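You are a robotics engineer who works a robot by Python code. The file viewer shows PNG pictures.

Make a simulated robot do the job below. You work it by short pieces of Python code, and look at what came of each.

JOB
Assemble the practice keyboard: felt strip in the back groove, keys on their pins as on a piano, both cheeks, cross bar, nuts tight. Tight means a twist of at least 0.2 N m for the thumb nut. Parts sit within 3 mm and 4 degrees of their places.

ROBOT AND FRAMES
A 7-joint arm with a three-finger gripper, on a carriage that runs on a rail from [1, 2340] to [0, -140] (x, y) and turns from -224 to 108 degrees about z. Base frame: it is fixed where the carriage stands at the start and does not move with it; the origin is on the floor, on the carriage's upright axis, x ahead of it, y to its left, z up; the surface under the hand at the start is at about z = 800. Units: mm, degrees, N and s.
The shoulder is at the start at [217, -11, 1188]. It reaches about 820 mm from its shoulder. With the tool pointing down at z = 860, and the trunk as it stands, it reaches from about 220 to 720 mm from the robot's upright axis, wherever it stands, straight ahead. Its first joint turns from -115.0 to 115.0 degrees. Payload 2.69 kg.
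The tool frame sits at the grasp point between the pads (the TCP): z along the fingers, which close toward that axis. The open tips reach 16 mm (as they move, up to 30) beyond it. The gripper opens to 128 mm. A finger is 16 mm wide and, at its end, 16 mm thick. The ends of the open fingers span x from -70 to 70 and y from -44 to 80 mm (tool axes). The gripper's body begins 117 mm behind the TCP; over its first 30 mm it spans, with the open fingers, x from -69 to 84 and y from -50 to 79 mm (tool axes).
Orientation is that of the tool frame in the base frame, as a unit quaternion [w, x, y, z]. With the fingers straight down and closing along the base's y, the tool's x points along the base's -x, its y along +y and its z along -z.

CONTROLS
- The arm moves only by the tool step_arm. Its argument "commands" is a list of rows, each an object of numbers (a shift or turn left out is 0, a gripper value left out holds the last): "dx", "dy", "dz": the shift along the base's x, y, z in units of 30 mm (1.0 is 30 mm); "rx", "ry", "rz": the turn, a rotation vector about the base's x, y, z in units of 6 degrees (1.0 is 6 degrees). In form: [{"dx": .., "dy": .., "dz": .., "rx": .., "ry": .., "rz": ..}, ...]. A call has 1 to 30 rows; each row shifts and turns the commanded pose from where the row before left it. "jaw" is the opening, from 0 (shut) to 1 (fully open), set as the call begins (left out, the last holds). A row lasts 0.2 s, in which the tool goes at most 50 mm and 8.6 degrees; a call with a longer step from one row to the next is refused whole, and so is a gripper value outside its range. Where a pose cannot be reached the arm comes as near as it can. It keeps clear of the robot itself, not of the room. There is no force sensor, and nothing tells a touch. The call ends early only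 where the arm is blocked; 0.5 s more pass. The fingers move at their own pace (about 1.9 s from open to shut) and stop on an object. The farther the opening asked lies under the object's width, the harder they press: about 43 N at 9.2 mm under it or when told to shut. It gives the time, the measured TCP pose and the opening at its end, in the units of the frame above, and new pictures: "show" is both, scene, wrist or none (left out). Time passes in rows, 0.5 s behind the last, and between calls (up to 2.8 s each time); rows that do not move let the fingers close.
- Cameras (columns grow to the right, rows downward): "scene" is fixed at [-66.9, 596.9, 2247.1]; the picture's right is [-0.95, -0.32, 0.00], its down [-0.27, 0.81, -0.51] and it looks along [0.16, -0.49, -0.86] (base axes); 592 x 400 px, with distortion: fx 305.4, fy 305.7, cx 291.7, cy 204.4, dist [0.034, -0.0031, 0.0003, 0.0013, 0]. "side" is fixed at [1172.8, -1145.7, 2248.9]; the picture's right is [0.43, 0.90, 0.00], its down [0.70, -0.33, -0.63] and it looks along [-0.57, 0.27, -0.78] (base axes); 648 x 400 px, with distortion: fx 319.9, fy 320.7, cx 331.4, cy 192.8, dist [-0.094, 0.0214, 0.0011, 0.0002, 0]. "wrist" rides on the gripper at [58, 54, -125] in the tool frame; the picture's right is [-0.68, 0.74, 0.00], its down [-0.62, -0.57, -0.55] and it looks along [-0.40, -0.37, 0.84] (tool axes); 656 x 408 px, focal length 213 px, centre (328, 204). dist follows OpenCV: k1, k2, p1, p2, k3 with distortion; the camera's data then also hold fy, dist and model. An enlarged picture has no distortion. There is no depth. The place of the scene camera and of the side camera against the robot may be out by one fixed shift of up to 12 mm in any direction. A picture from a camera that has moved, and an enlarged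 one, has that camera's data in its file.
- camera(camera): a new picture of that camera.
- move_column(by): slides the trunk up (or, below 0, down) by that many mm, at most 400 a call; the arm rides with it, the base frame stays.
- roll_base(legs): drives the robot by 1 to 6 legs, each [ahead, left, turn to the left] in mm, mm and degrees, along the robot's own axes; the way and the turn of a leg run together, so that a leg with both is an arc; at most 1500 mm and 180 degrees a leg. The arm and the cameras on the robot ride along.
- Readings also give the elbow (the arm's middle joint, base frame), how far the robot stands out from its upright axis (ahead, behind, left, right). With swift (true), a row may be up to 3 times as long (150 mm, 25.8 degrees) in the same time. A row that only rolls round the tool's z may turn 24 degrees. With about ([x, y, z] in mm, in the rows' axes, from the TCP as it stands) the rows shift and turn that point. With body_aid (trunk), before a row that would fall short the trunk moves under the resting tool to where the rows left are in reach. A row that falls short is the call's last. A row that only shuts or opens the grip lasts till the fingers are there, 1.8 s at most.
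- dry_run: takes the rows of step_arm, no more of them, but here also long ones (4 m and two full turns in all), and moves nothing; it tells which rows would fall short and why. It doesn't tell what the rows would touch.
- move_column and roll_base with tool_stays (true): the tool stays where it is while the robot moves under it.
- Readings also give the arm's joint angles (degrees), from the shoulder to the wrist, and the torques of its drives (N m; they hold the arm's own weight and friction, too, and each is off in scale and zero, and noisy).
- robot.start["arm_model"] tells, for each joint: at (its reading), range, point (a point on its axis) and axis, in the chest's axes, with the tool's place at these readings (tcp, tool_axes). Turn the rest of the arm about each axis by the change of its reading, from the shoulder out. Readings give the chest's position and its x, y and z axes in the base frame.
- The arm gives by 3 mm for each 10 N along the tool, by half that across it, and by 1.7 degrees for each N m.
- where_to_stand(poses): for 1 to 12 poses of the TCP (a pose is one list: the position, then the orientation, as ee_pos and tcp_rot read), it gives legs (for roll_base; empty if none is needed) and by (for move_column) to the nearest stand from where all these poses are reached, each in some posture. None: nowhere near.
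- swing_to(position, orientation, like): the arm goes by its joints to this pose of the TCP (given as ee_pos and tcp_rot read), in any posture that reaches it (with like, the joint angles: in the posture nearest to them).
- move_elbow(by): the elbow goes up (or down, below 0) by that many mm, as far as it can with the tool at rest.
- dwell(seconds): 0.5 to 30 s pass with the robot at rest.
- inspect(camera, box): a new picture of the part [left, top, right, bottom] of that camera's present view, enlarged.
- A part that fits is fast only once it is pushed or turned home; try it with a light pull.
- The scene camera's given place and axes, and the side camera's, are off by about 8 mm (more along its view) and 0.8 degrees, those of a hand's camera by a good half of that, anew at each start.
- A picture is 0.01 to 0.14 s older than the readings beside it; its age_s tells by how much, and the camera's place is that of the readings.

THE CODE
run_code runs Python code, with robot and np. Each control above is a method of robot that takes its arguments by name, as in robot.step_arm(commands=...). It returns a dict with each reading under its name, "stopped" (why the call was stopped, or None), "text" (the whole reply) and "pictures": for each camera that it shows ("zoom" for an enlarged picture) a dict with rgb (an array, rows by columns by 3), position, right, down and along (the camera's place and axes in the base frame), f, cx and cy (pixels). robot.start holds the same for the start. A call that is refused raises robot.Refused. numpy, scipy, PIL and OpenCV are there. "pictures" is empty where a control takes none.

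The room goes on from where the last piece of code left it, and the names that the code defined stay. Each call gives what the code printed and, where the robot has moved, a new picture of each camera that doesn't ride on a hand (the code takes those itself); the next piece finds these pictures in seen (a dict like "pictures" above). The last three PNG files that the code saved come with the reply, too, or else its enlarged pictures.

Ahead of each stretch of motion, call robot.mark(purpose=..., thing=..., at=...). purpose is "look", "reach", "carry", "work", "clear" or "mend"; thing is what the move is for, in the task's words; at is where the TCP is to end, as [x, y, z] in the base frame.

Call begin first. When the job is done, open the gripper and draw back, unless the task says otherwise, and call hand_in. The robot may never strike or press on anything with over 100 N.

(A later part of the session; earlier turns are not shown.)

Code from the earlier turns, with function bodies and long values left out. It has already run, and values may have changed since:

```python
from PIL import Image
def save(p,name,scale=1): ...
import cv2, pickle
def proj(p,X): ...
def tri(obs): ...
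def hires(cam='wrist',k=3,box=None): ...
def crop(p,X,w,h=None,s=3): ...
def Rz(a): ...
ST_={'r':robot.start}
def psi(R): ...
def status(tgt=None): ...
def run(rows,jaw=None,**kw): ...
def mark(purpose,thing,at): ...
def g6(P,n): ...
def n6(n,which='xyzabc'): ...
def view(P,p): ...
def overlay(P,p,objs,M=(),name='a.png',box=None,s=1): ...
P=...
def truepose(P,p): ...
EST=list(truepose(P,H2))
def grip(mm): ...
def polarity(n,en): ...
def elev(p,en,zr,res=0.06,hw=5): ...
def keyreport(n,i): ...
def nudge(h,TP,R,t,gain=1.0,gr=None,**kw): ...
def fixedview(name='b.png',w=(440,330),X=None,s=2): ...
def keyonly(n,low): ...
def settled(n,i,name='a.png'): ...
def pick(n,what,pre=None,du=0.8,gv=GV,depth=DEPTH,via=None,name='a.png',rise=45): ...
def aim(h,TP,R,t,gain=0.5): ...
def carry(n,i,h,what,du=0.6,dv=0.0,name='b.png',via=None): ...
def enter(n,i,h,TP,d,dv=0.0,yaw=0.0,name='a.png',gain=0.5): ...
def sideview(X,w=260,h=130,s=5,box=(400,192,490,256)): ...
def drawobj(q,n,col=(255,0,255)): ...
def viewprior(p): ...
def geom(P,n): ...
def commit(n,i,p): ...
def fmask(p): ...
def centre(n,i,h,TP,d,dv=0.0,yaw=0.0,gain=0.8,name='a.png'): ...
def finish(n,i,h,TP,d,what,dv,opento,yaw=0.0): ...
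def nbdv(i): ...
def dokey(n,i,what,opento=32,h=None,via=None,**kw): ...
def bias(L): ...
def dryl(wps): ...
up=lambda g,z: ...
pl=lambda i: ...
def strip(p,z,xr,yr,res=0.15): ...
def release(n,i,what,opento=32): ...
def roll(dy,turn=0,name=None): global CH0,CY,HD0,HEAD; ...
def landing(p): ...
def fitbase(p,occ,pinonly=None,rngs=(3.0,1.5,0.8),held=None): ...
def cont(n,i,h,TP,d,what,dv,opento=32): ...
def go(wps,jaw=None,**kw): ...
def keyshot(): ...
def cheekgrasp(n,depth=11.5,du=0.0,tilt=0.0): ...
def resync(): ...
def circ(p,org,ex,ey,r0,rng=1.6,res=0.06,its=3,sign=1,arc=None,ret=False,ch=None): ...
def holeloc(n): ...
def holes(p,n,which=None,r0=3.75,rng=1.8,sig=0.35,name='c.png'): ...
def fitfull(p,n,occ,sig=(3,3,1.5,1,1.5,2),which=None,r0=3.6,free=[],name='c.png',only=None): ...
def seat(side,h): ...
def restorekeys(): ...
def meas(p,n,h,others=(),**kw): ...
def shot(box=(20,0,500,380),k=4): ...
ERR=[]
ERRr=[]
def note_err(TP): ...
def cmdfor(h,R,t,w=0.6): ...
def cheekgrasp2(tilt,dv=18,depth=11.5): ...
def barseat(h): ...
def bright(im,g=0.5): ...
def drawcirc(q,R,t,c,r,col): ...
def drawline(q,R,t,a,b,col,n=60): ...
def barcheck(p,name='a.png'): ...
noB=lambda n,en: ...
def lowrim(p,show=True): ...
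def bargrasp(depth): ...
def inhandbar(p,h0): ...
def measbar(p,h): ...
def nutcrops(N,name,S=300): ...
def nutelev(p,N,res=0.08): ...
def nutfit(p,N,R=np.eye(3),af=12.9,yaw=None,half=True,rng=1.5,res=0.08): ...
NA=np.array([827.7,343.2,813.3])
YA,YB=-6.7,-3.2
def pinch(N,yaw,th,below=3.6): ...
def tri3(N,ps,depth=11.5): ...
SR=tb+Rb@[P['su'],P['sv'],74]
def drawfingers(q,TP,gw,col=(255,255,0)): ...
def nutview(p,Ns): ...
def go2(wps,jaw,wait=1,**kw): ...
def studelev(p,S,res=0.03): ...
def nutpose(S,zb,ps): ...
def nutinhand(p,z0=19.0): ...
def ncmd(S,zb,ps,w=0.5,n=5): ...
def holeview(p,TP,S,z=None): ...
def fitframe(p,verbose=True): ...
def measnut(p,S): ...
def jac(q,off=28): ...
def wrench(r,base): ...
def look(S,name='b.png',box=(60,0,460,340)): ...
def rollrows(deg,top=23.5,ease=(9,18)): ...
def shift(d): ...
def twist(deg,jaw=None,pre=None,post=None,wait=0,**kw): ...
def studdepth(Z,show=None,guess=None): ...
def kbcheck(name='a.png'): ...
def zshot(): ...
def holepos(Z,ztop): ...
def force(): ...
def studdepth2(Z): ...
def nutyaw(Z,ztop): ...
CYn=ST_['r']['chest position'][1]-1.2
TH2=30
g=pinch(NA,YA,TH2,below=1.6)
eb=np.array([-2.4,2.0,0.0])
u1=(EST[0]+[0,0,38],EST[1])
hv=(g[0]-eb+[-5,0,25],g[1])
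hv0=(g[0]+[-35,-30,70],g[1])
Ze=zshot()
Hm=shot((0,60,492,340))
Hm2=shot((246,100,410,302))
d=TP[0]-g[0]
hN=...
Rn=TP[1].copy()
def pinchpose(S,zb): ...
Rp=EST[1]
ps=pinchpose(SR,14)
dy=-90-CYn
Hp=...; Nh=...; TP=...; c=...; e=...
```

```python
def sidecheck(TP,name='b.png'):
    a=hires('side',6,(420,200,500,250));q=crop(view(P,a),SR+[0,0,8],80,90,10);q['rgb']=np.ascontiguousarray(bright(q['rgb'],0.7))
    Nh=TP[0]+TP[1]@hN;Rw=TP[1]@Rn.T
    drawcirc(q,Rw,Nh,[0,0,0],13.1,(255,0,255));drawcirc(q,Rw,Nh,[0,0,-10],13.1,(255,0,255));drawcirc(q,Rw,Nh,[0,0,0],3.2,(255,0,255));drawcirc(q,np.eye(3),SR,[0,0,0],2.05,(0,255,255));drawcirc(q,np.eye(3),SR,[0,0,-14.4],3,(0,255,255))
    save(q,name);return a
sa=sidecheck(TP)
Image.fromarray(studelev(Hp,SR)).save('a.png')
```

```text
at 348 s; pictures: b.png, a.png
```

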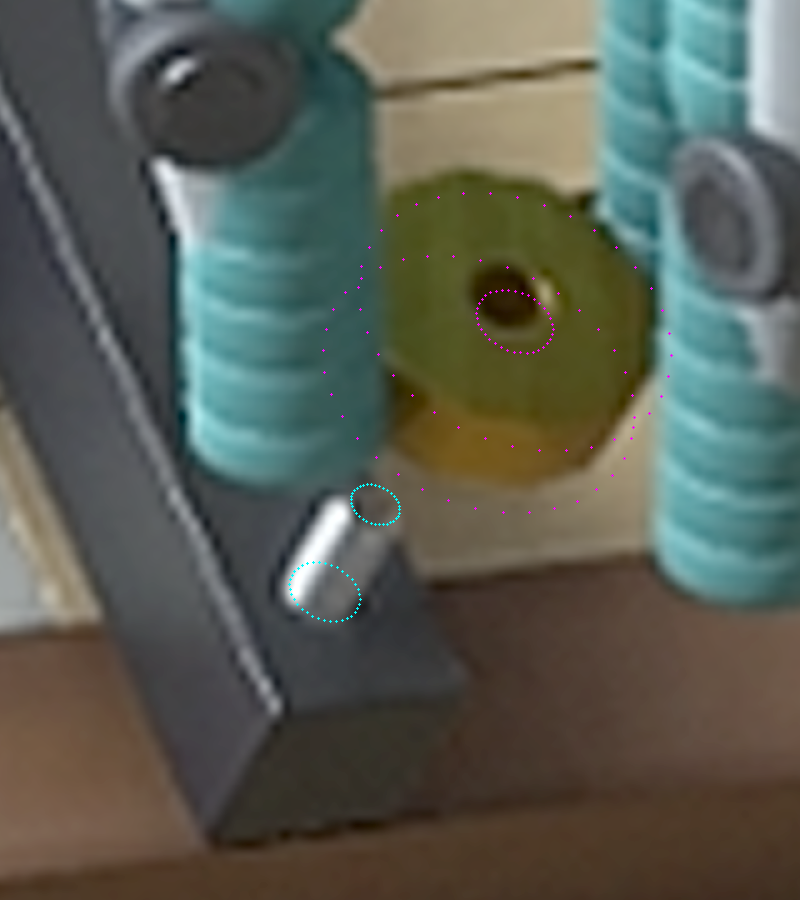

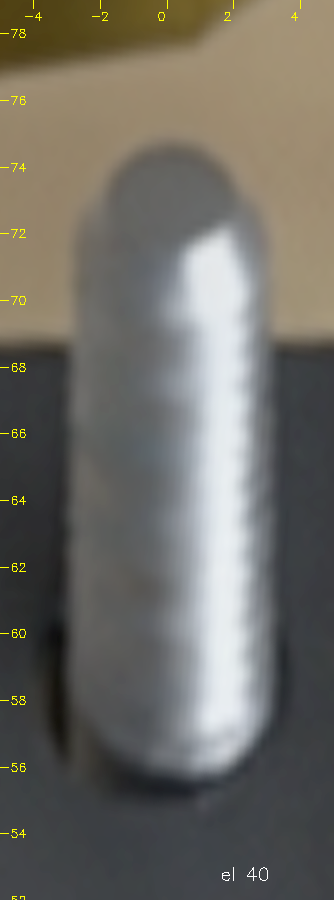

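```python
ex,ey=np.array([1.,0,0]),np.array([0,1.,0])
def shiftview(q,X,uv):
    q=dict(q);d=np.array(uv)-proj(q,X)[0];q['cx']=q['cx']+d[0];q['cy']=q['cy']+d[1];return q
qs=crop(view(P,sa),SR+[0,0,8],80,90,10);qs2=shiftview(qs,SR,(372,506))
qw=view(P,Hp);d=SR-qw['position'];lat=np.cross(d,[0,0,1.]);lat/=np.linalg.norm(lat)
qw2=shiftview(qw,SR,proj(qw,SR+0.12*lat+[0,0,-0.9])[0])
uvw=proj(qw,Nh+[*c,0])[0]
cs,rs,es,im=circ(sa,Nh+[-1.5,1.5,0],ex,ey,3.2,2.0,its=6);uvs=proj(qs,Nh+[-1.5+cs[0],1.5+cs[1],0])[0];print(uvs,rs,es)
X,res=tri([(qw2,uvw),(qs2,uvs)]);print('nut top - stud top',(X-SR).round(2),res,'hand camera alone',(Nh-SR).round(2))
X2,res=tri([(qw2,uvw),(qs2,(510,297))]);print((X2-SR).round(2),res)
sc=hires('scene',6,(170,150,240,200));q=crop(view(P,sc),SR+[0,0,8],100,100,8);q['rgb']=np.ascontiguousarray(bright(q['rgb'],0.7))
drawcirc(q,np.eye(3),X,[0,0,0],13.1,(255,0,255));drawcirc(q,np.eye(3),X,[0,0,0],3.2,(255,0,255));drawcirc(q,np.eye(3),SR,[0,0,0],2.05,(0,255,255));save(q,'a.png')
```

```text
[504.28073142 297.39481911] 3.099214080899475 0.11696577913811201
nut top - stud top [-1.87  5.78 27.15] [array([-1.5, -0.5]), array([ 3.9, -0.4])] hand camera alone [-0.3   5.5  25.43]
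[-1.74  5.95 27.22] [array([-0.4, -0.1]), array([ 1. , -0.1])]
at 348 s; pictures: a.png
```

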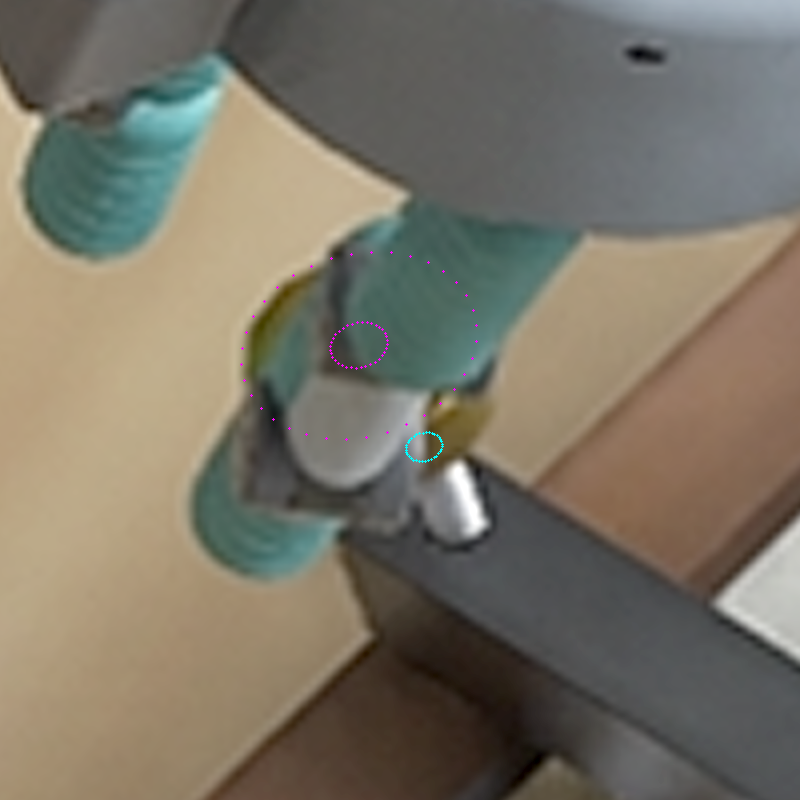

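```python
dside=np.array([372,506])-proj(qs,SR)[0];dS=0.12*lat+np.array([0,0,-0.9])
def nutrel(name='b.png'):
    p=shot((60,0,600,340));Mb=fitframe(p,False);TP=landing(p);Nh=TP[0]+TP[1]@hN
    c,r,e,im=circ(p,Nh,ex,ey,3.25,1.5,its=4);qw=view(P,p);uvw=proj(qw,Nh+[*c,0])[0];qw2=shiftview(qw,SR,proj(qw,SR+dS)[0])
    a=hires('side',6,(420,200,500,250));q=crop(view(P,a),SR+[0,0,8],80,90,10);G=Nh+[-1.5,0.4,1.75]
    cs,rs,es,im=circ(a,G,ex,ey,3.15,2.0,its=6);uvs=proj(q,G+[*cs,0])[0]+[4,0];q2=dict(q);q2['cx']+=dside[0];q2['cy']+=dside[1]
    X,res=tri([(qw2,uvw),(q2,uvs)])
    print('in hand off',c.round(2),'| side r %.2f e %.2f'%(rs,es),'| underside - tip: both',(X-SR-[0,0,13.9]).round(2),res,'hand+offset',(G+[*c,0]-SR-[0,0,13.9]).round(2))
    q2['rgb']=np.ascontiguousarray(bright(q2['rgb'],0.7))
    for z,r_ in((0,13.1),(-10,13.1),(0,3.2)):drawcirc(q2,np.eye(3),X,[0,0,z],r_,(255,0,255))
    drawcirc(q2,np.eye(3),SR,[0,0,-14.4],3,(0,255,255))
    w=crop(qw,SR+[0,0,5],267,300,3)
    Image.fromarray(np.hstack([q2['rgb'],bright(w['rgb'],0.7)])).save(name);return p,TP,X
go([(EST[0]+[1.6,-5.85,-10.4],Rn)],v=8,acc=5,vend=3)
Hp2,TP,X=nutrel()
```

```text
4 rows t 349.2 pos [ 678.3 -222.3  927. ] psi 26.88 tilt [ 0.4916 -0.0586] grip 32.3 q [-15.9, 41.3, 49.0, 106.8, -64.3, -12.0, 22.7] tq [0.05, 1.51, -13.61, -3.73, 0.15, -0.46, 0.01] stopped None err [-1.74 -0.91 -0.44] [ 0.03  0.09 -0.02]
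frame fit holes 2 ['ch1cL', 'ch1cR', 'ch1cF', 'ch1cB', 'barbL', 'barbF', 'barbB'] med 0.62 [ 0.9  -1.66 -1.38 -0.11  0.   -0.16] sd [0.11 0.07 0.07]
true-cmd [-0.91 -0.5  -0.11] [0.   0.08 0.03] | fk-cmd [-1.16 -1.23  0.38] [0.03 0.07 0.12]
in hand off [0.05 0.01] | side r 3.16 e 0.06 | underside - tip: both [-0.62 -1.39  3.05] [array([-0.5, -0.2]), array([ 1.4, -0.2])] hand+offset [-0.68 -1.38  3.03]
at 349 s; pictures: scene, side, b.png
```

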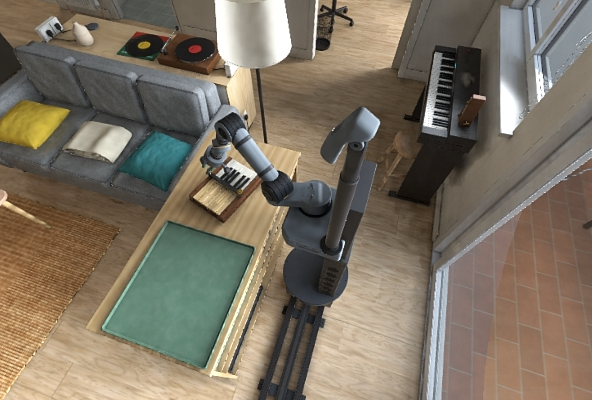

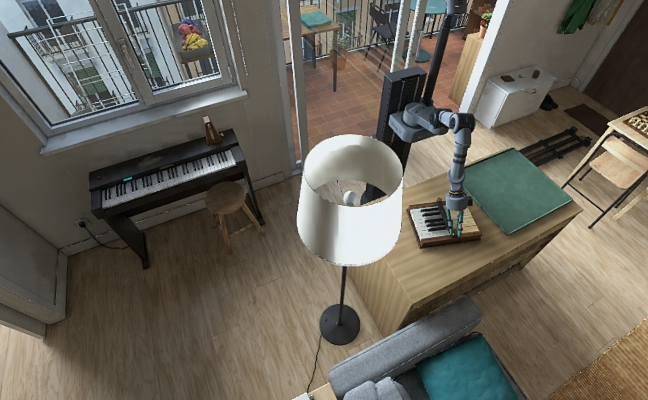

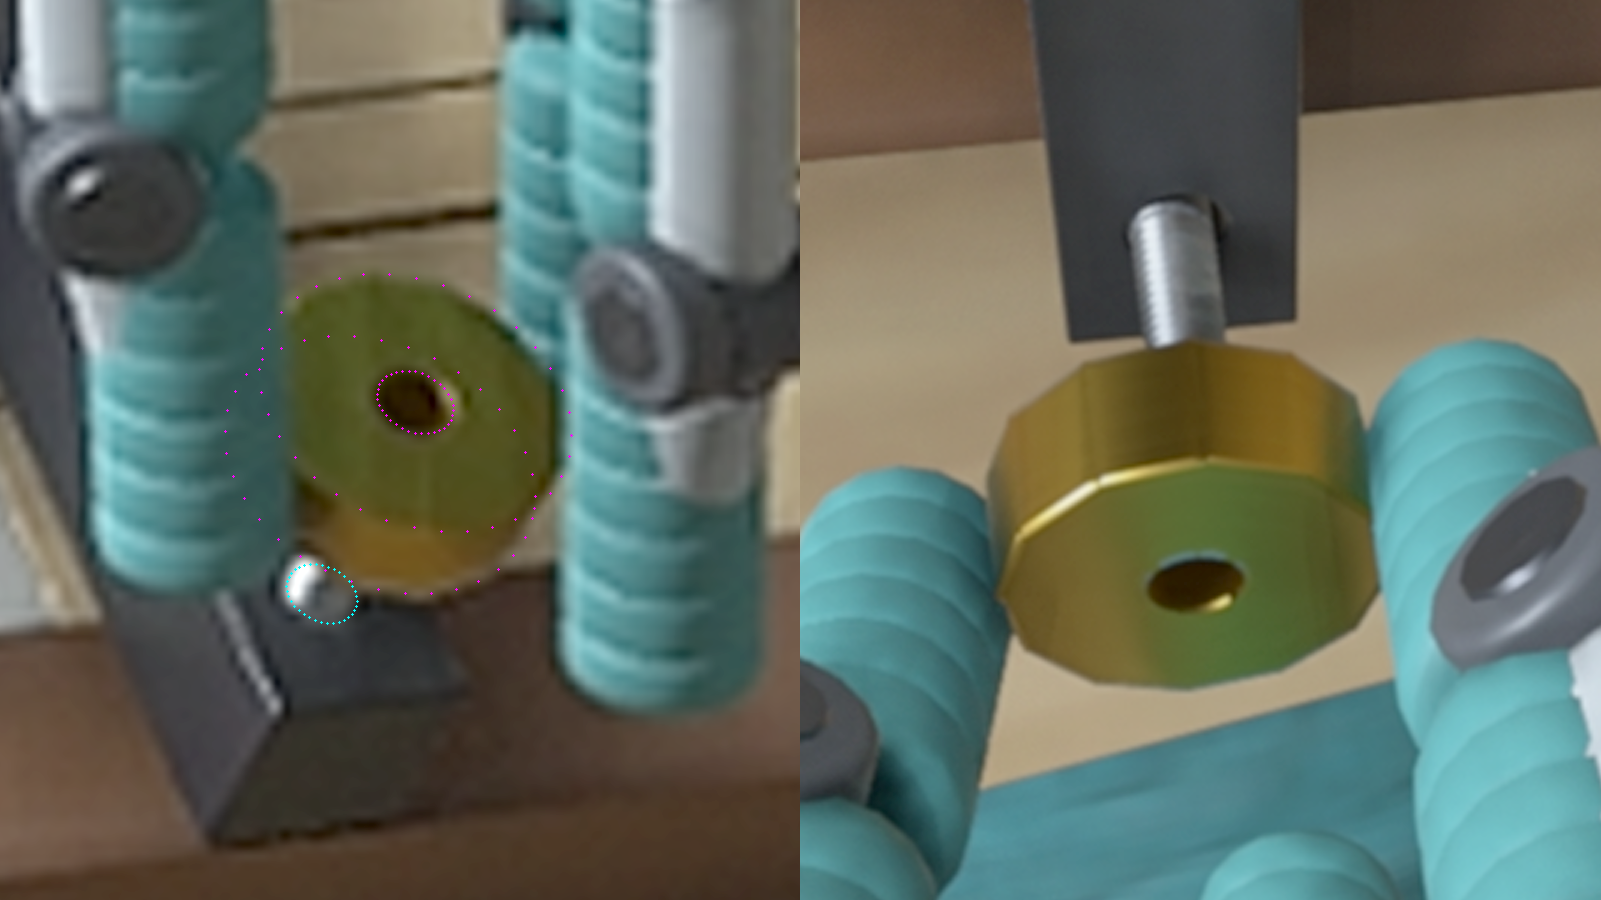

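```python
BASE=np.array(ST_['r']['joint torques'])
a=(EST[0]+[0.45,1.0,-1.2],EST[1]);b=(EST[0]+[0.45,1.0,-6.0],EST[1])
go([a,b],v=2.5,acc=2.5,blend=0.6)
Hp3,TP,X=nutrel();force()
```

```text
4 rows t 350.5 pos [ 679.8 -220.3  922.2] psi 26.86 tilt [ 0.4913 -0.0567] grip 32.3 q [-17.6, 43.3, 50.4, 105.7, -63.2, -12.3, 21.4] tq [0.4, 1.24, -14.05, -3.7, 0.1, -0.44, 0.03] stopped None err [-0.69  0.09  0.76] [0.14 0.11 0.  ]
frame fit holes 2 ['ch1cL', 'ch1cR', 'ch1cF', 'ch1cB', 'barbF', 'barbB'] med 0.76 [ 1.06 -0.79 -0.57  0.02 -0.05 -0.04] sd [0.11 0.07 0.07]
true-cmd [-1.18  0.16 -0.99] [0.02 0.06 0.06] | fk-cmd [-1.07 -0.69 -0.12] [0.01 0.04 0.18]
in hand off [0.05 0.01] | side r 3.12 e 0.09 | underside - tip: both [-0.42  0.35 -3.76] [array([-0.2, -0.1]), array([ 0.6, -0.1])] hand+offset [-0.51  0.29 -3.85]
force [-0.8  0.1  1.4] moment [0.05 0.07 0.02] j7 0.03
at 350 s; pictures: scene, side, b.png
```

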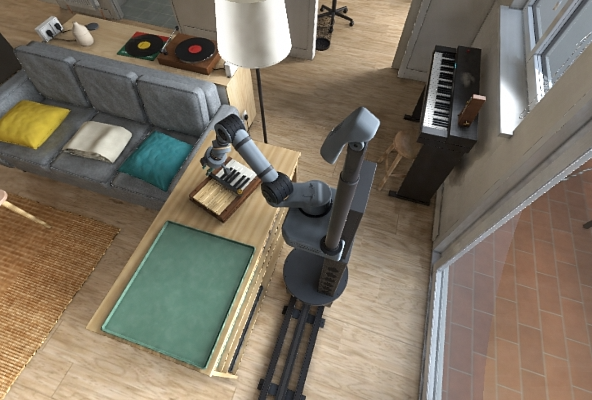

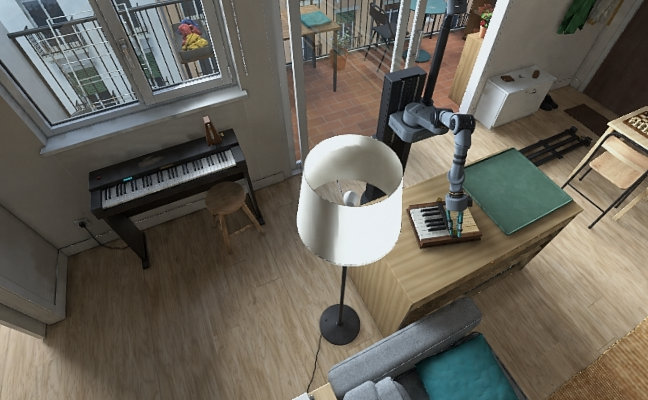

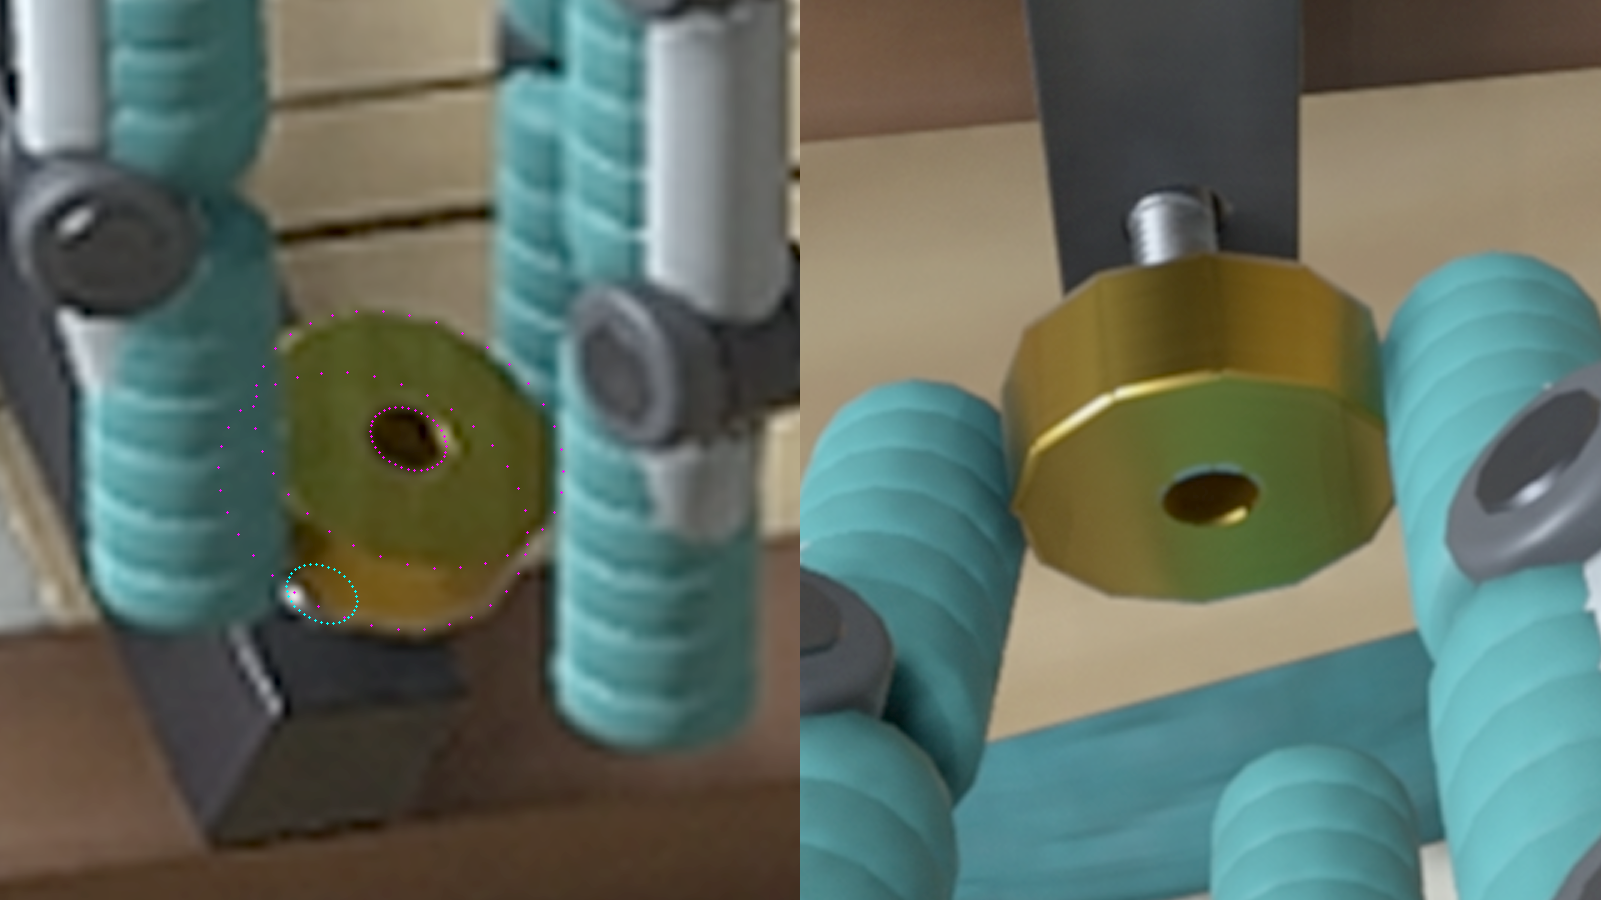

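```python
go([(EST[0]+[0.2,-0.1,-5.8],EST[1])],v=3,acc=3)
Hp4,TP,X=nutrel(name='a.png');w=force()
if (X-SR)[2]-13.9<-7:
    t3=tri3(SR+[0,0,3.6],30+YA,depth=11.8);t3c=(t3[0]-[-1.3,0,-0.3],t3[1]);dryl([t3c])
    mark('reach','thumb nut',t3[0])
    go2([t3c],44,wait=1,v=30,w=5.5,acc=10,vend=8)
    Hp5=shot((60,0,600,340));Mb=fitframe(Hp5,False);TP=landing(Hp5);print('axis - stud',(TP[0]-SR).round(2))
    Za=zshot();c=holepos(Za,TP[0][2]-SR[2]-3.6);h,o=studdepth(Za);nutyaw(Za,TP[0][2]-SR[2]-3.6)
    Image.fromarray(bright(Za['rgb'],0.7)).save('b.png');Image.fromarray(o).save('c.png')
```

```text
3 rows t 351.4 pos [ 680.2 -220.4  916.1] psi 26.97 tilt [ 0.4899 -0.0585] grip 32.3 q [-18.3, 44.1, 51.4, 104.9, -62.6, -12.3, 20.7] tq [-1.22, 0.92, -14.22, -3.68, 0.14, -0.88, -0.01] stopped None err [-0.49  0.09  0.46] [-0.02  0.2   0.07]
frame fit holes 2 ['ch1cL', 'ch1cR', 'ch1cF', 'ch1cB', 'barbL', 'barbF', 'barbB'] med 0.65 [ 0.72 -1.56 -1.04 -0.1   0.02 -0.12] sd [0.11 0.06 0.07]
true-cmd [-0.64  0.23  0.03] [-0.03  0.16  0.01] | fk-cmd [-0.82 -0.49  0.71] [-0.03  0.15  0.14]
in hand off [0.02 0.  ] | side r 3.06 e 0.09 | underside - tip: both [ 0.39  0.24 -8.61] [array([-0.3, -0.1]), array([ 0.7, -0.1])] hand+offset [ 0.17  0.22 -8.63]
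force [-0.5  1.8  1.8] moment [-0.06 -0.05 -0.02] j7 -0.01
every row is in reach
10 rows t 355.7 pos [ 680.9 -220.6  911.5] psi 23.43 tilt [0.0059 0.0012] grip 44.0 q [23.5, -15.8, 64.1, 61.9, -16.8, 62.9, -49.2] tq [0.14, 1.44, -15.63, -4.3, -0.07, -0.03, 0.05] stopped None err [-1.51  0.43  0.58] [ 0.07 -0.34  0.13]
frame fit holes 2 ['ch1cR', 'ch1cF', 'ch1cB', 'barbF', 'barbB'] med 0.41 [-0.12 -1.76 -1.7  -0.02  0.03 -0.12] sd [0.09 0.06 0.08]
true-cmd [-0.04  0.58  0.9 ] [ 0.04 -0.31  0.1 ] | fk-cmd [-0.3   0.28  1.73] [ 0.12 -0.3   0.19]
axis - stud [ 1.26  0.58 23.  ]
hole off the axis [-1.73 -0.34] r 3.30 e 0.03
stud top over nut top -3.56 (hole r 3.27, off [ 2.32 -0.96])
flats at 22.5 (hand 23.5)
at 356 s; pictures: scene, side, a.png, b.png, c.png
```

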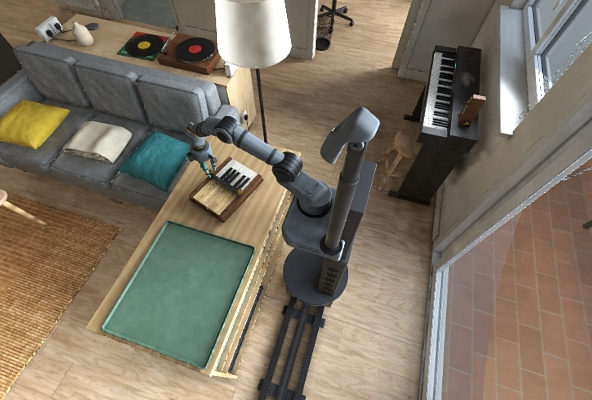

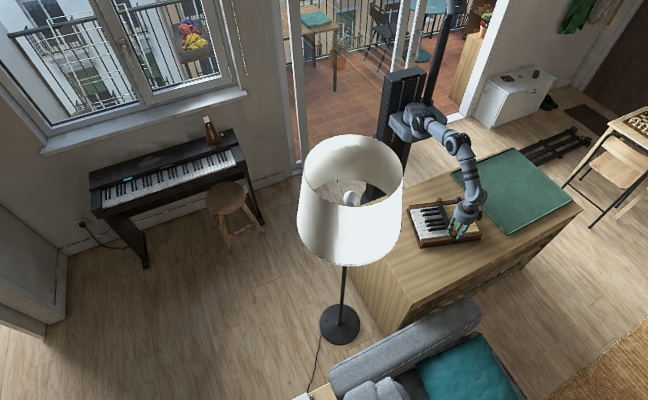

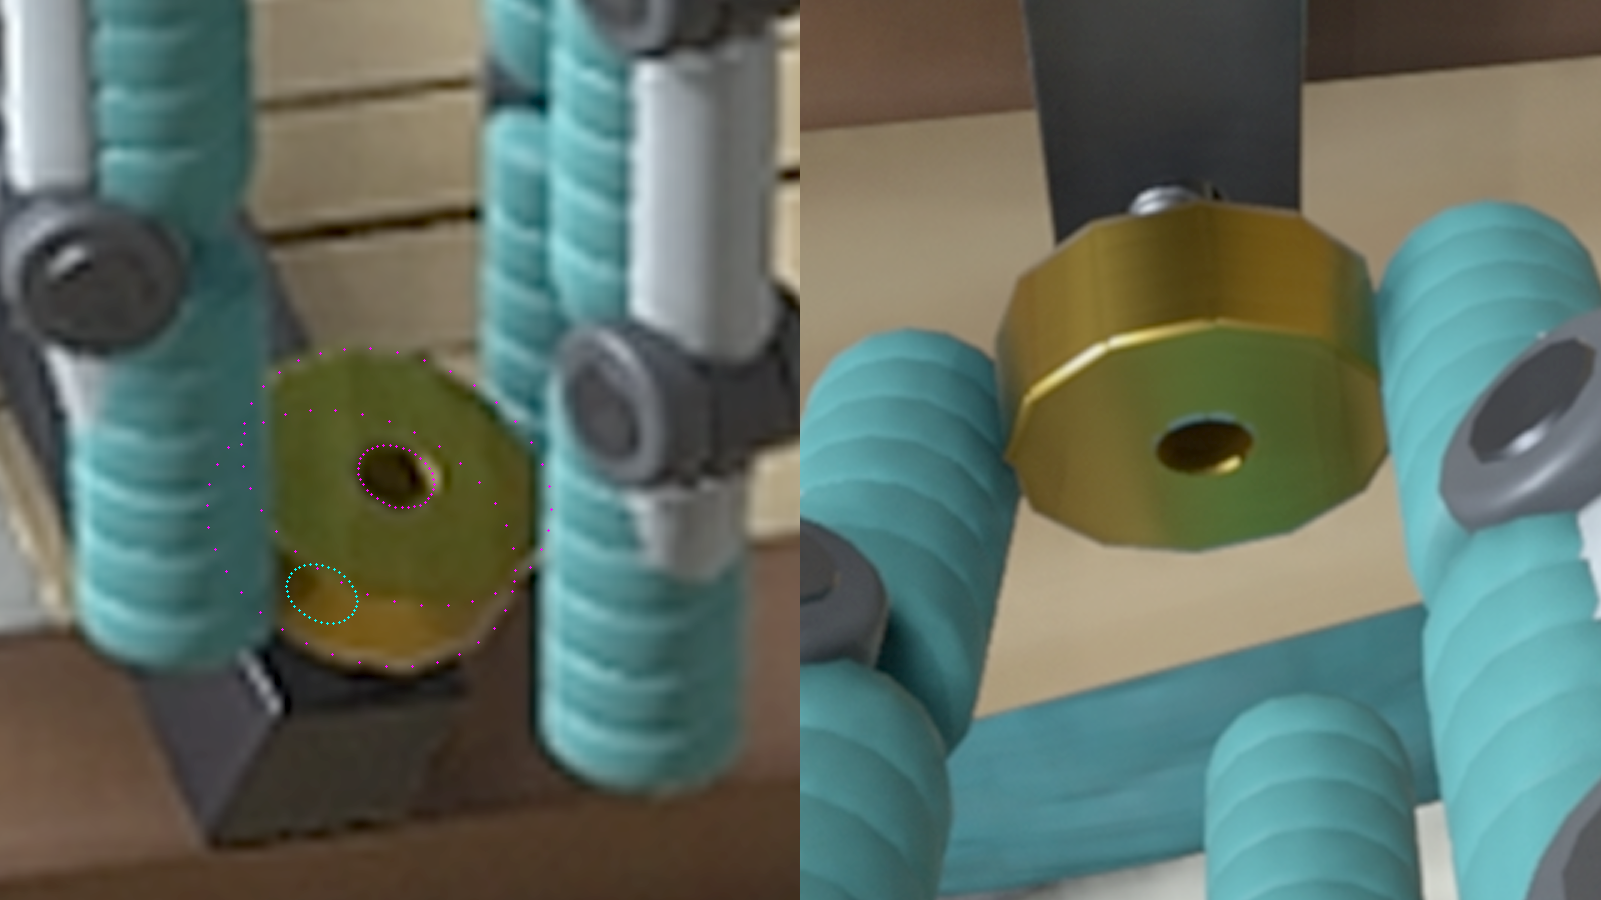

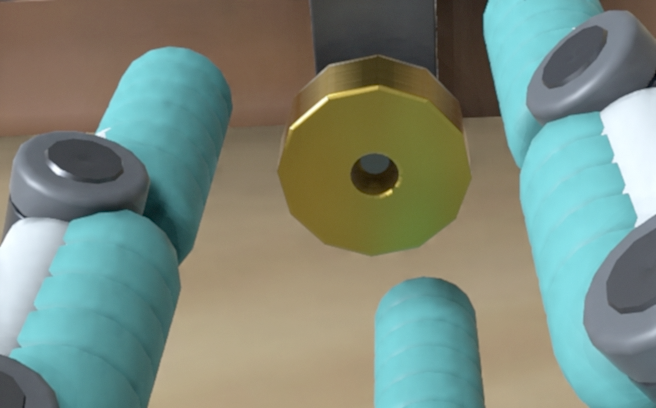

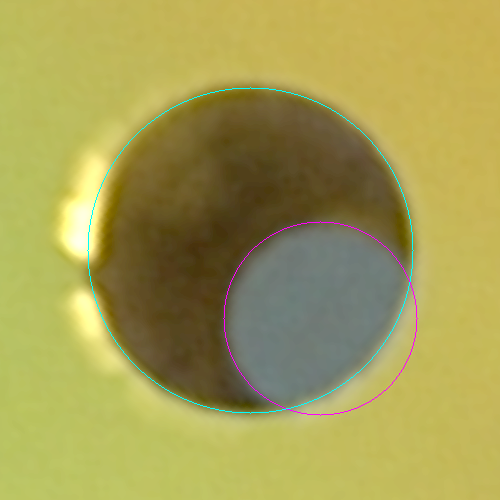

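```python
BASE=np.array(ST_['r']['joint torques']);print(ST_['r']['text'].split('\n')[7])
mark('work','thumb nut',SR+[0,0,19])
d=np.array([-1.1,-0.4,-1.5])
rows=[shift(d),{}]+rollrows(210);r=run(rows,21.5/128.1);EST[:]=[EST[0]+d,EST[1]@Rz(210)];status(EST);force()
Zb=zshot();h,o=studdepth(Zb);print(ST_['r']['text'].split('\n')[7])
Image.fromarray(bright(Zb['rgb'],0.7)).save('b.png');Image.fromarray(o).save('c.png')
```

```text
joints allow a turn about the tool's z of: [230.0, -120.0]
t 358.7 pos [ 679.3 -220.8  908.8] psi 173.35 tilt [-0.0019  0.0021] grip 25.7 q [2.3, 12.5, 64.3, 62.6, -16.5, 62.3, 154.1] tq [0.8, 2.39, -15.9, -4.34, -0.33, -0.22, 0.03] stopped None err [-2.01  0.63 -0.62] [0.12 0.11 0.05]
force [-0.2 -1.3  0.2] moment [ 0.07 -0.07  0.02] j7 0.03
stud top over nut top -2.96 (hole r 3.32, off [-0.34  0.33])
joints allow a turn about the tool's z of: [20.0, -330.0]
at 359 s; pictures: scene, side, b.png, c.png
```

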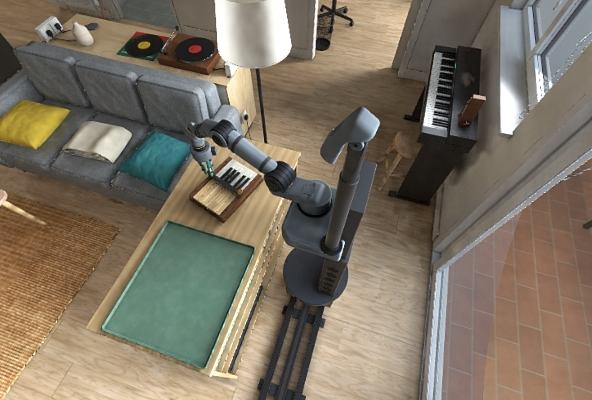

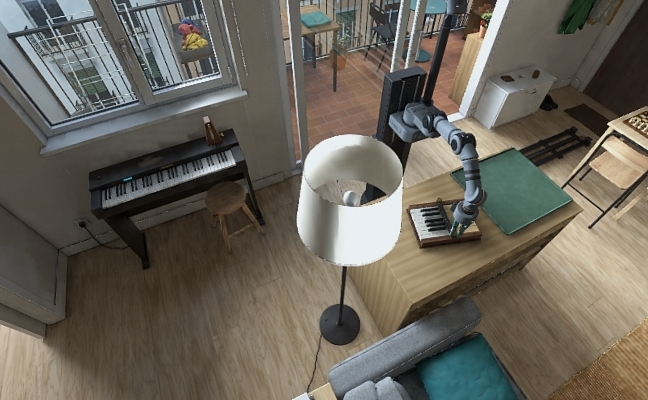

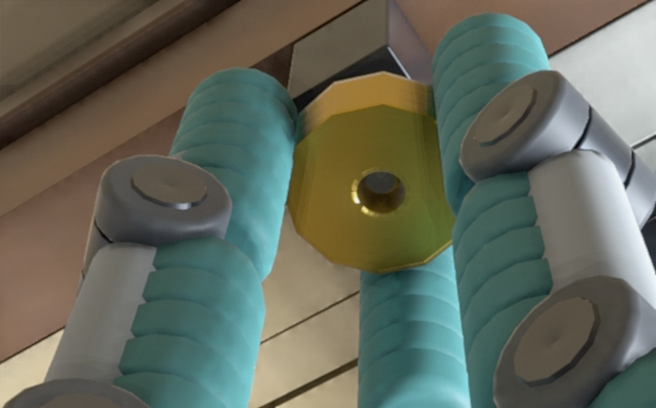

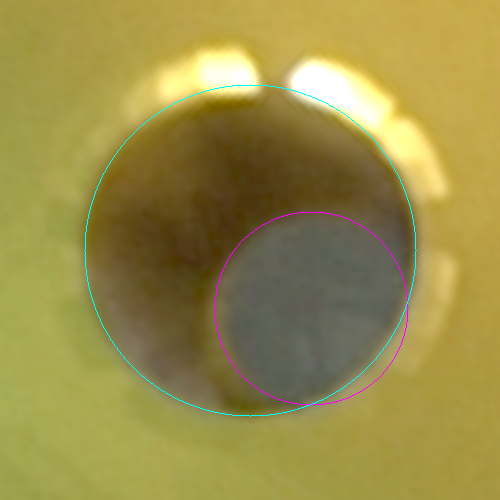

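```python
outs=[]
for i in range(3):
    twist(-330,jaw=36,wait=1)
    Za=zshot();c=holepos(Za,17.6+0.5*i)
    if np.linalg.norm(c)>2.6: print('off centre');break
    d=np.r_[0.3*c,-0.55]
    rows=[shift(d)]+[{}]+rollrows(330);r=run(rows,21.5/128.1);EST[:]=[EST[0]+d,EST[1]@Rz(330)];status(EST);w=force()
    Zb=zshot();h,o2=studdepth(Zb);outs.append(o2)
    if r['stopped'] or abs(ST_['r']['joint torques'][6])>0.15 or np.linalg.norm(w[:3])>15: break
Image.fromarray(np.hstack(outs)).save('b.png')
Image.fromarray(np.hstack([bright(Za['rgb'],0.7),bright(Zb['rgb'],0.7)])).save('a.png')
```

```text
17 rows t 363.0 pos [ 679.5 -220.7  909.2] psi 143.53 tilt [-0.0019  0.0006] grip 36.0 q [28.8, -22.6, 65.9, 58.9, -17.4, 64.8, -168.4] tq [0.69, 1.69, -15.71, -4.81, -0.06, -0.04, 0.05] stopped None err [-1.81  0.73 -0.22] [0.04 0.11 0.23]
hole off the axis [-0.21  0.23] r 3.30 e 0.03
t 367.9 pos [ 679.4 -220.7  908.3] psi 173.23 tilt [-0.004   0.0002] grip 25.7 q [1.3, 13.6, 64.5, 62.2, -16.9, 62.5, 154.2] tq [0.18, 1.41, -18.37, -5.51, -0.02, -0.07, -0.02] stopped None err [-1.85  0.67 -0.57] [ 0.01  0.23 -0.07]
force [ 0.1 -0.1  5.6] moment [ 0.11 -0.03  0.07] j7 -0.02
stud top over nut top -2.06 (hole r 3.32, off [-0.21  0.16])
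17 rows t 372.2 pos [ 680.1 -220.2  909.6] psi 143.75 tilt [-0.0032  0.0031] grip 35.8 q [29.7, -23.8, 65.7, 58.5, -17.7, 65.6, -168.5] tq [0.03, 2.03, -16.16, -4.88, -0.16, 0.09, 0.04] stopped None err [-1.15  1.17  0.73] [0.18 0.18 0.45]
hole off the axis [ 0.72 -0.41] r 3.28 e 0.05
t 376.7 pos [ 680.2 -221.1  908.6] psi 172.89 tilt [-0.006   0.0004] grip 26.1 q [3.6, 10.6, 64.7, 62.1, -17.0, 62.8, 155.1] tq [0.76, 1.57, -17.47, -6.4, -0.05, -0.69, 0.07] stopped None err [-1.26  0.39  0.28] [ 0.02  0.34 -0.41]
force [ 3.1 -1.2  2.4] moment [ 0.17  0.1  -0.03] j7 0.07
stud top over nut top -1.02 (hole r 3.28, off [ 0.14 -0.2 ])
17 rows t 381.4 pos [ 680.9 -220.4  909.9] psi 143.38 tilt [-0.      0.0063] grip 36.2 q [29.0, -22.8, 66.3, 58.1, -17.4, 65.3, -168.4] tq [0.29, 1.55, -16.05, -4.5, -0.09, -0.01, 0.04] stopped None err [-0.56  1.09  1.58] [0.36 0.   0.08]
hole off the axis [-0.61 -0.48] r 3.28 e 0.03
t 385.8 pos [ 679.9 -220.7  907.1] psi 173.12 tilt [-0.0058  0.0044] grip 26.0 q [1.6, 13.2, 64.7, 61.7, -17.0, 63.1, 154.1] tq [-0.9, 1.03, -17.35, -6.23, 0.25, -0.43, 0.06] stopped None err [-1.38  0.93 -0.67] [ 0.25  0.33 -0.18]
force [2.9 0.7 2.6] moment [-0.01  0.13 -0.01] j7 0.06
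stud top over nut top 0.02 (hole r 3.29, off [ 0.17 -0.24])
at 386 s; pictures: scene, side, b.png, a.png
```

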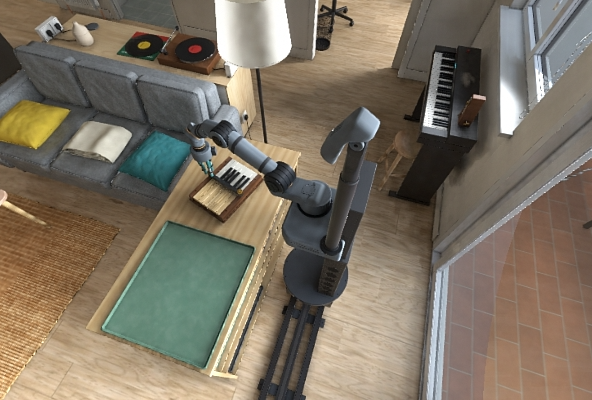

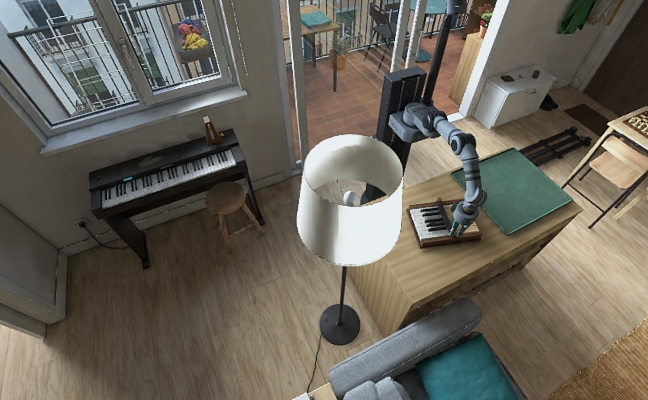

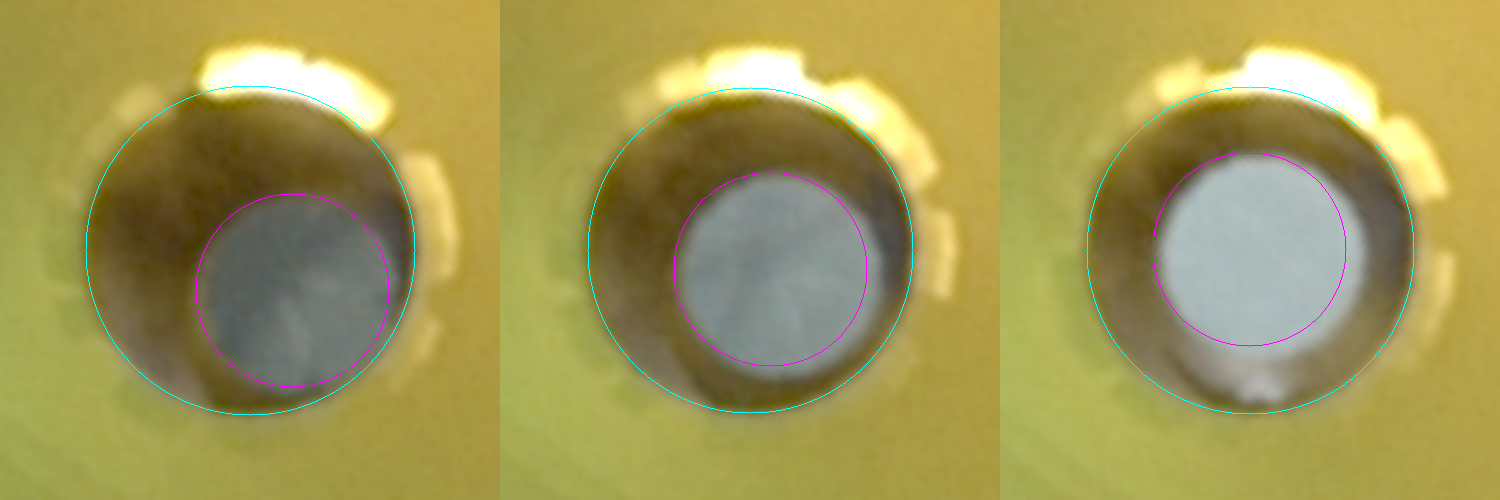

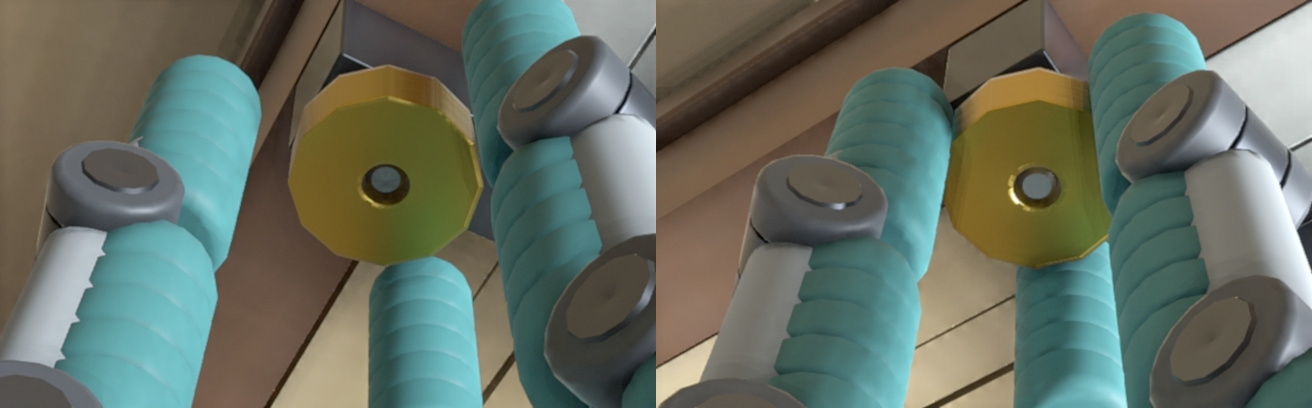

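```python
twist(-330,jaw=36,wait=1)
Za=zshot();c=holepos(Za,18.8);y0=nutyaw(Za,18.8)
def slip(Z):
    y=nutyaw(Z,18.8);return (y-psi(truepose(P,Z)[1])+15)%30-15
outs=[]
if np.linalg.norm(c)<2.6:
    for i,a in enumerate((195,25,22,22,22,22)):
        twist(a,jaw=19.5 if i==0 else None,wait=1 if i==0 else 0,**({} if i==0 else dict(ease=(6,10),top=10)));w=force()
        Zb=zshot();h,o2=studdepth2(Zb);s=slip(Zb);print('slip',round(s,1));outs.append(bright(Zb['rgb'],0.7)[50:300,250:500])
        if abs(ST_['r']['joint torques'][6])>0.14 or abs(s)>4: break
Image.fromarray(np.hstack(outs)).save('a.png')
```

```text
17 rows t 389.8 pos [ 681.1 -221.   908.5] psi 143.75 tilt [-0.0019 -0.0057] grip 35.7 q [30.0, -24.3, 66.0, 57.9, -18.1, 65.9, -168.1] tq [0.66, 1.1, -16.13, -4.36, 0.0, -0.03, 0.05] stopped None err [-0.18  0.63  0.73] [-0.33  0.11  0.45]
hole off the axis [-0.09 -0.46] r 3.28 e 0.03
flats at 24.0 (hand 23.6)
11 rows t 393.1 pos [ 681.7 -220.5  909. ] psi -51.70 tilt [-0.0027 -0.0009] grip 26.3 q [18.1, -8.6, 64.3, 63.0, -16.7, 61.8, 24.7] tq [2.19, 2.97, -15.88, -5.5, -0.72, -0.51, 0.03] stopped None err [0.42 1.13 1.23] [-0.05  0.15  0.  ]
force [ 1.3 -3.4  0.3] moment [0.18 0.15 0.01] j7 0.03
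stud top over nut top -0.03 (r 2.03, hole r 3.29, nut top at 19.6)
flats at 8.2 (hand 8.3)
slip -0.1
4 rows t 394.3 pos [ 681.7 -220.4  909. ] psi -77.09 tilt [-0.0041 -0.0019] grip 26.3 q [15.2, -4.9, 64.1, 63.6, -16.7, 61.3, 49.3] tq [0.26, 1.61, -16.3, -5.48, -0.12, -0.54, 0.04] stopped None err [0.42 1.23 1.23] [-0.11  0.23 -0.39]
force [ 2.2 -0.7  0.3] moment [0.04 0.07 0.01] j7 0.04
stud top over nut top 0.01 (r 2.03, hole r 3.32, nut top at 19.6)
flats at 22.0 (hand 13.1)
slip 8.9
at 394 s; pictures: scene, side, a.png
```

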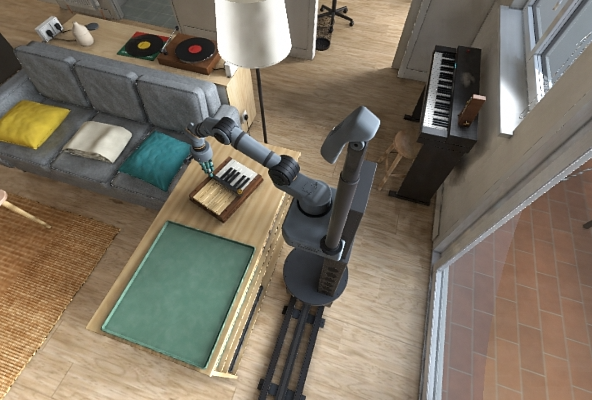

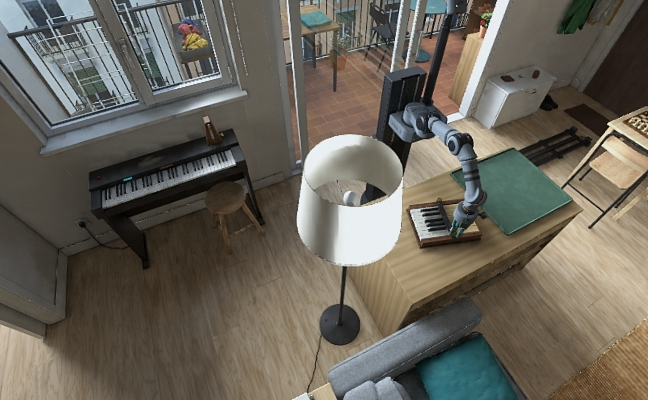

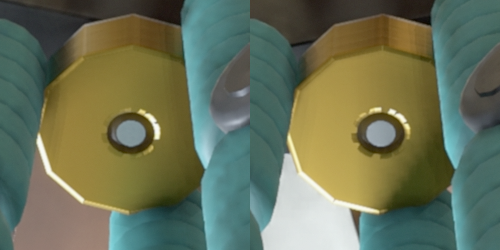

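```python
outs=[bright(Zb['rgb'],0.7)[40:300,250:500]]
for i in range(6):
    twist(20,ease=(5,8),top=8);w=force()
    Zb=zshot();h,o2=studdepth2(Zb);outs.append(bright(Zb['rgb'],0.7)[40:300,250:500])
    if abs(ST_['r']['joint torques'][6])>0.14 or ST_['r']['grip_width']>26.8: break
Image.fromarray(cv2.resize(np.hstack(outs),None,fx=1.5,fy=1.5)).save('a.png')
```

```text
4 rows t 395.4 pos [ 681.7 -220.5  908.9] psi -96.49 tilt [-0.0043 -0.0012] grip 26.3 q [12.9, -1.8, 64.1, 63.5, -16.7, 61.6, 68.0] tq [0.38, 2.14, -16.12, -4.69, -0.05, -0.27, 0.11] stopped None err [0.42 1.13 1.13] [-0.07  0.25  0.21]
force [ 0.8 -0.7  0.2] moment [ 0.12 -0.05 -0.07] j7 0.11
stud top over nut top 0.13 (r 2.02, hole r 3.31, nut top at 19.6)
4 rows t 396.6 pos [ 681.7 -220.5  908.9] psi -116.24 tilt [-0.0028  0.0006] grip 26.3 q [10.5, 1.4, 64.1, 63.5, -16.6, 61.6, 86.8] tq [0.09, 1.89, -16.24, -4.4, 0.19, -0.02, 0.28] stopped None err [0.42 1.13 1.13] [0.04 0.16 0.46]
force [0.3 0.1 0.7] moment [ 0.06 -0.09 -0.23] j7 0.28
stud top over nut top 0.22 (r 2.01, hole r 3.34, nut top at 19.6)
at 397 s; pictures: scene, side, a.png
```

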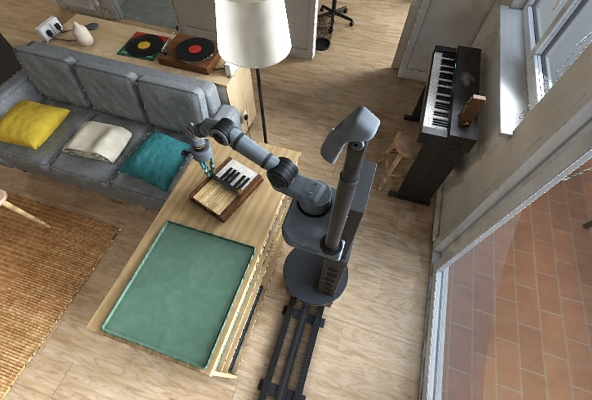

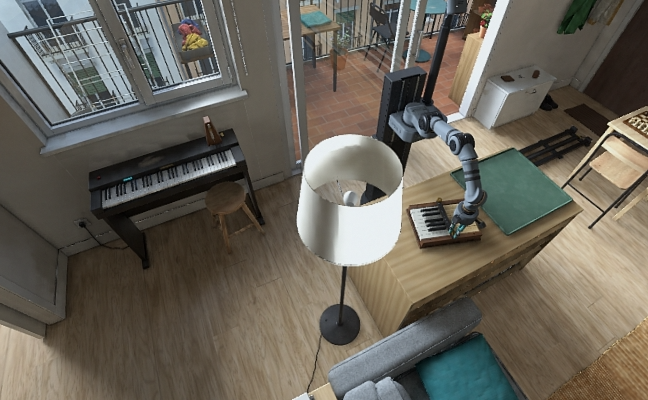

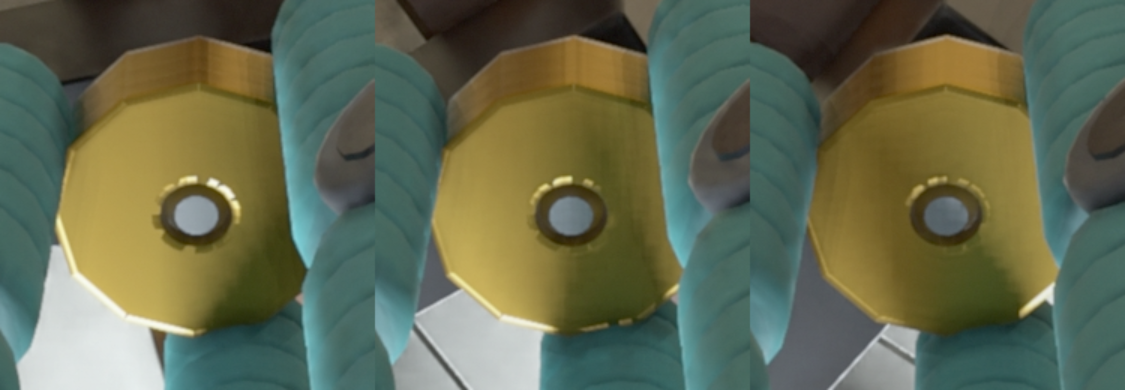

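```python
twist(15,ease=(4,6),top=6);w=force()
Zc=zshot();h,o2=studdepth2(Zc);nutyaw(Zb,19.6);nutyaw(Zc,19.6)
Image.fromarray(cv2.resize(np.hstack([bright(z['rgb'],0.7)[40:300,250:500] for z in(Zb,Zc)]),None,fx=2,fy=2)).save('a.png')
```

```text
4 rows t 397.6 pos [ 681.8 -220.6  908.9] psi -130.82 tilt [-0.0008  0.0018] grip 26.3 q [8.6, 3.9, 64.1, 63.5, -16.5, 61.5, 100.8] tq [0.31, 2.07, -15.55, -4.53, 0.29, 0.24, 0.4] stopped None err [0.52 1.03 1.13] [0.1  0.05 0.88]
force [0.2 0.1 0.2] moment [ 0.15  0.04 -0.36] j7 0.4
stud top over nut top 0.14 (r 2.02, hole r 3.35, nut top at 19.5)
flats at 5.0 (hand 3.7)
flats at 23.5 (hand 19.1)
at 398 s; pictures: scene, side, a.png
```

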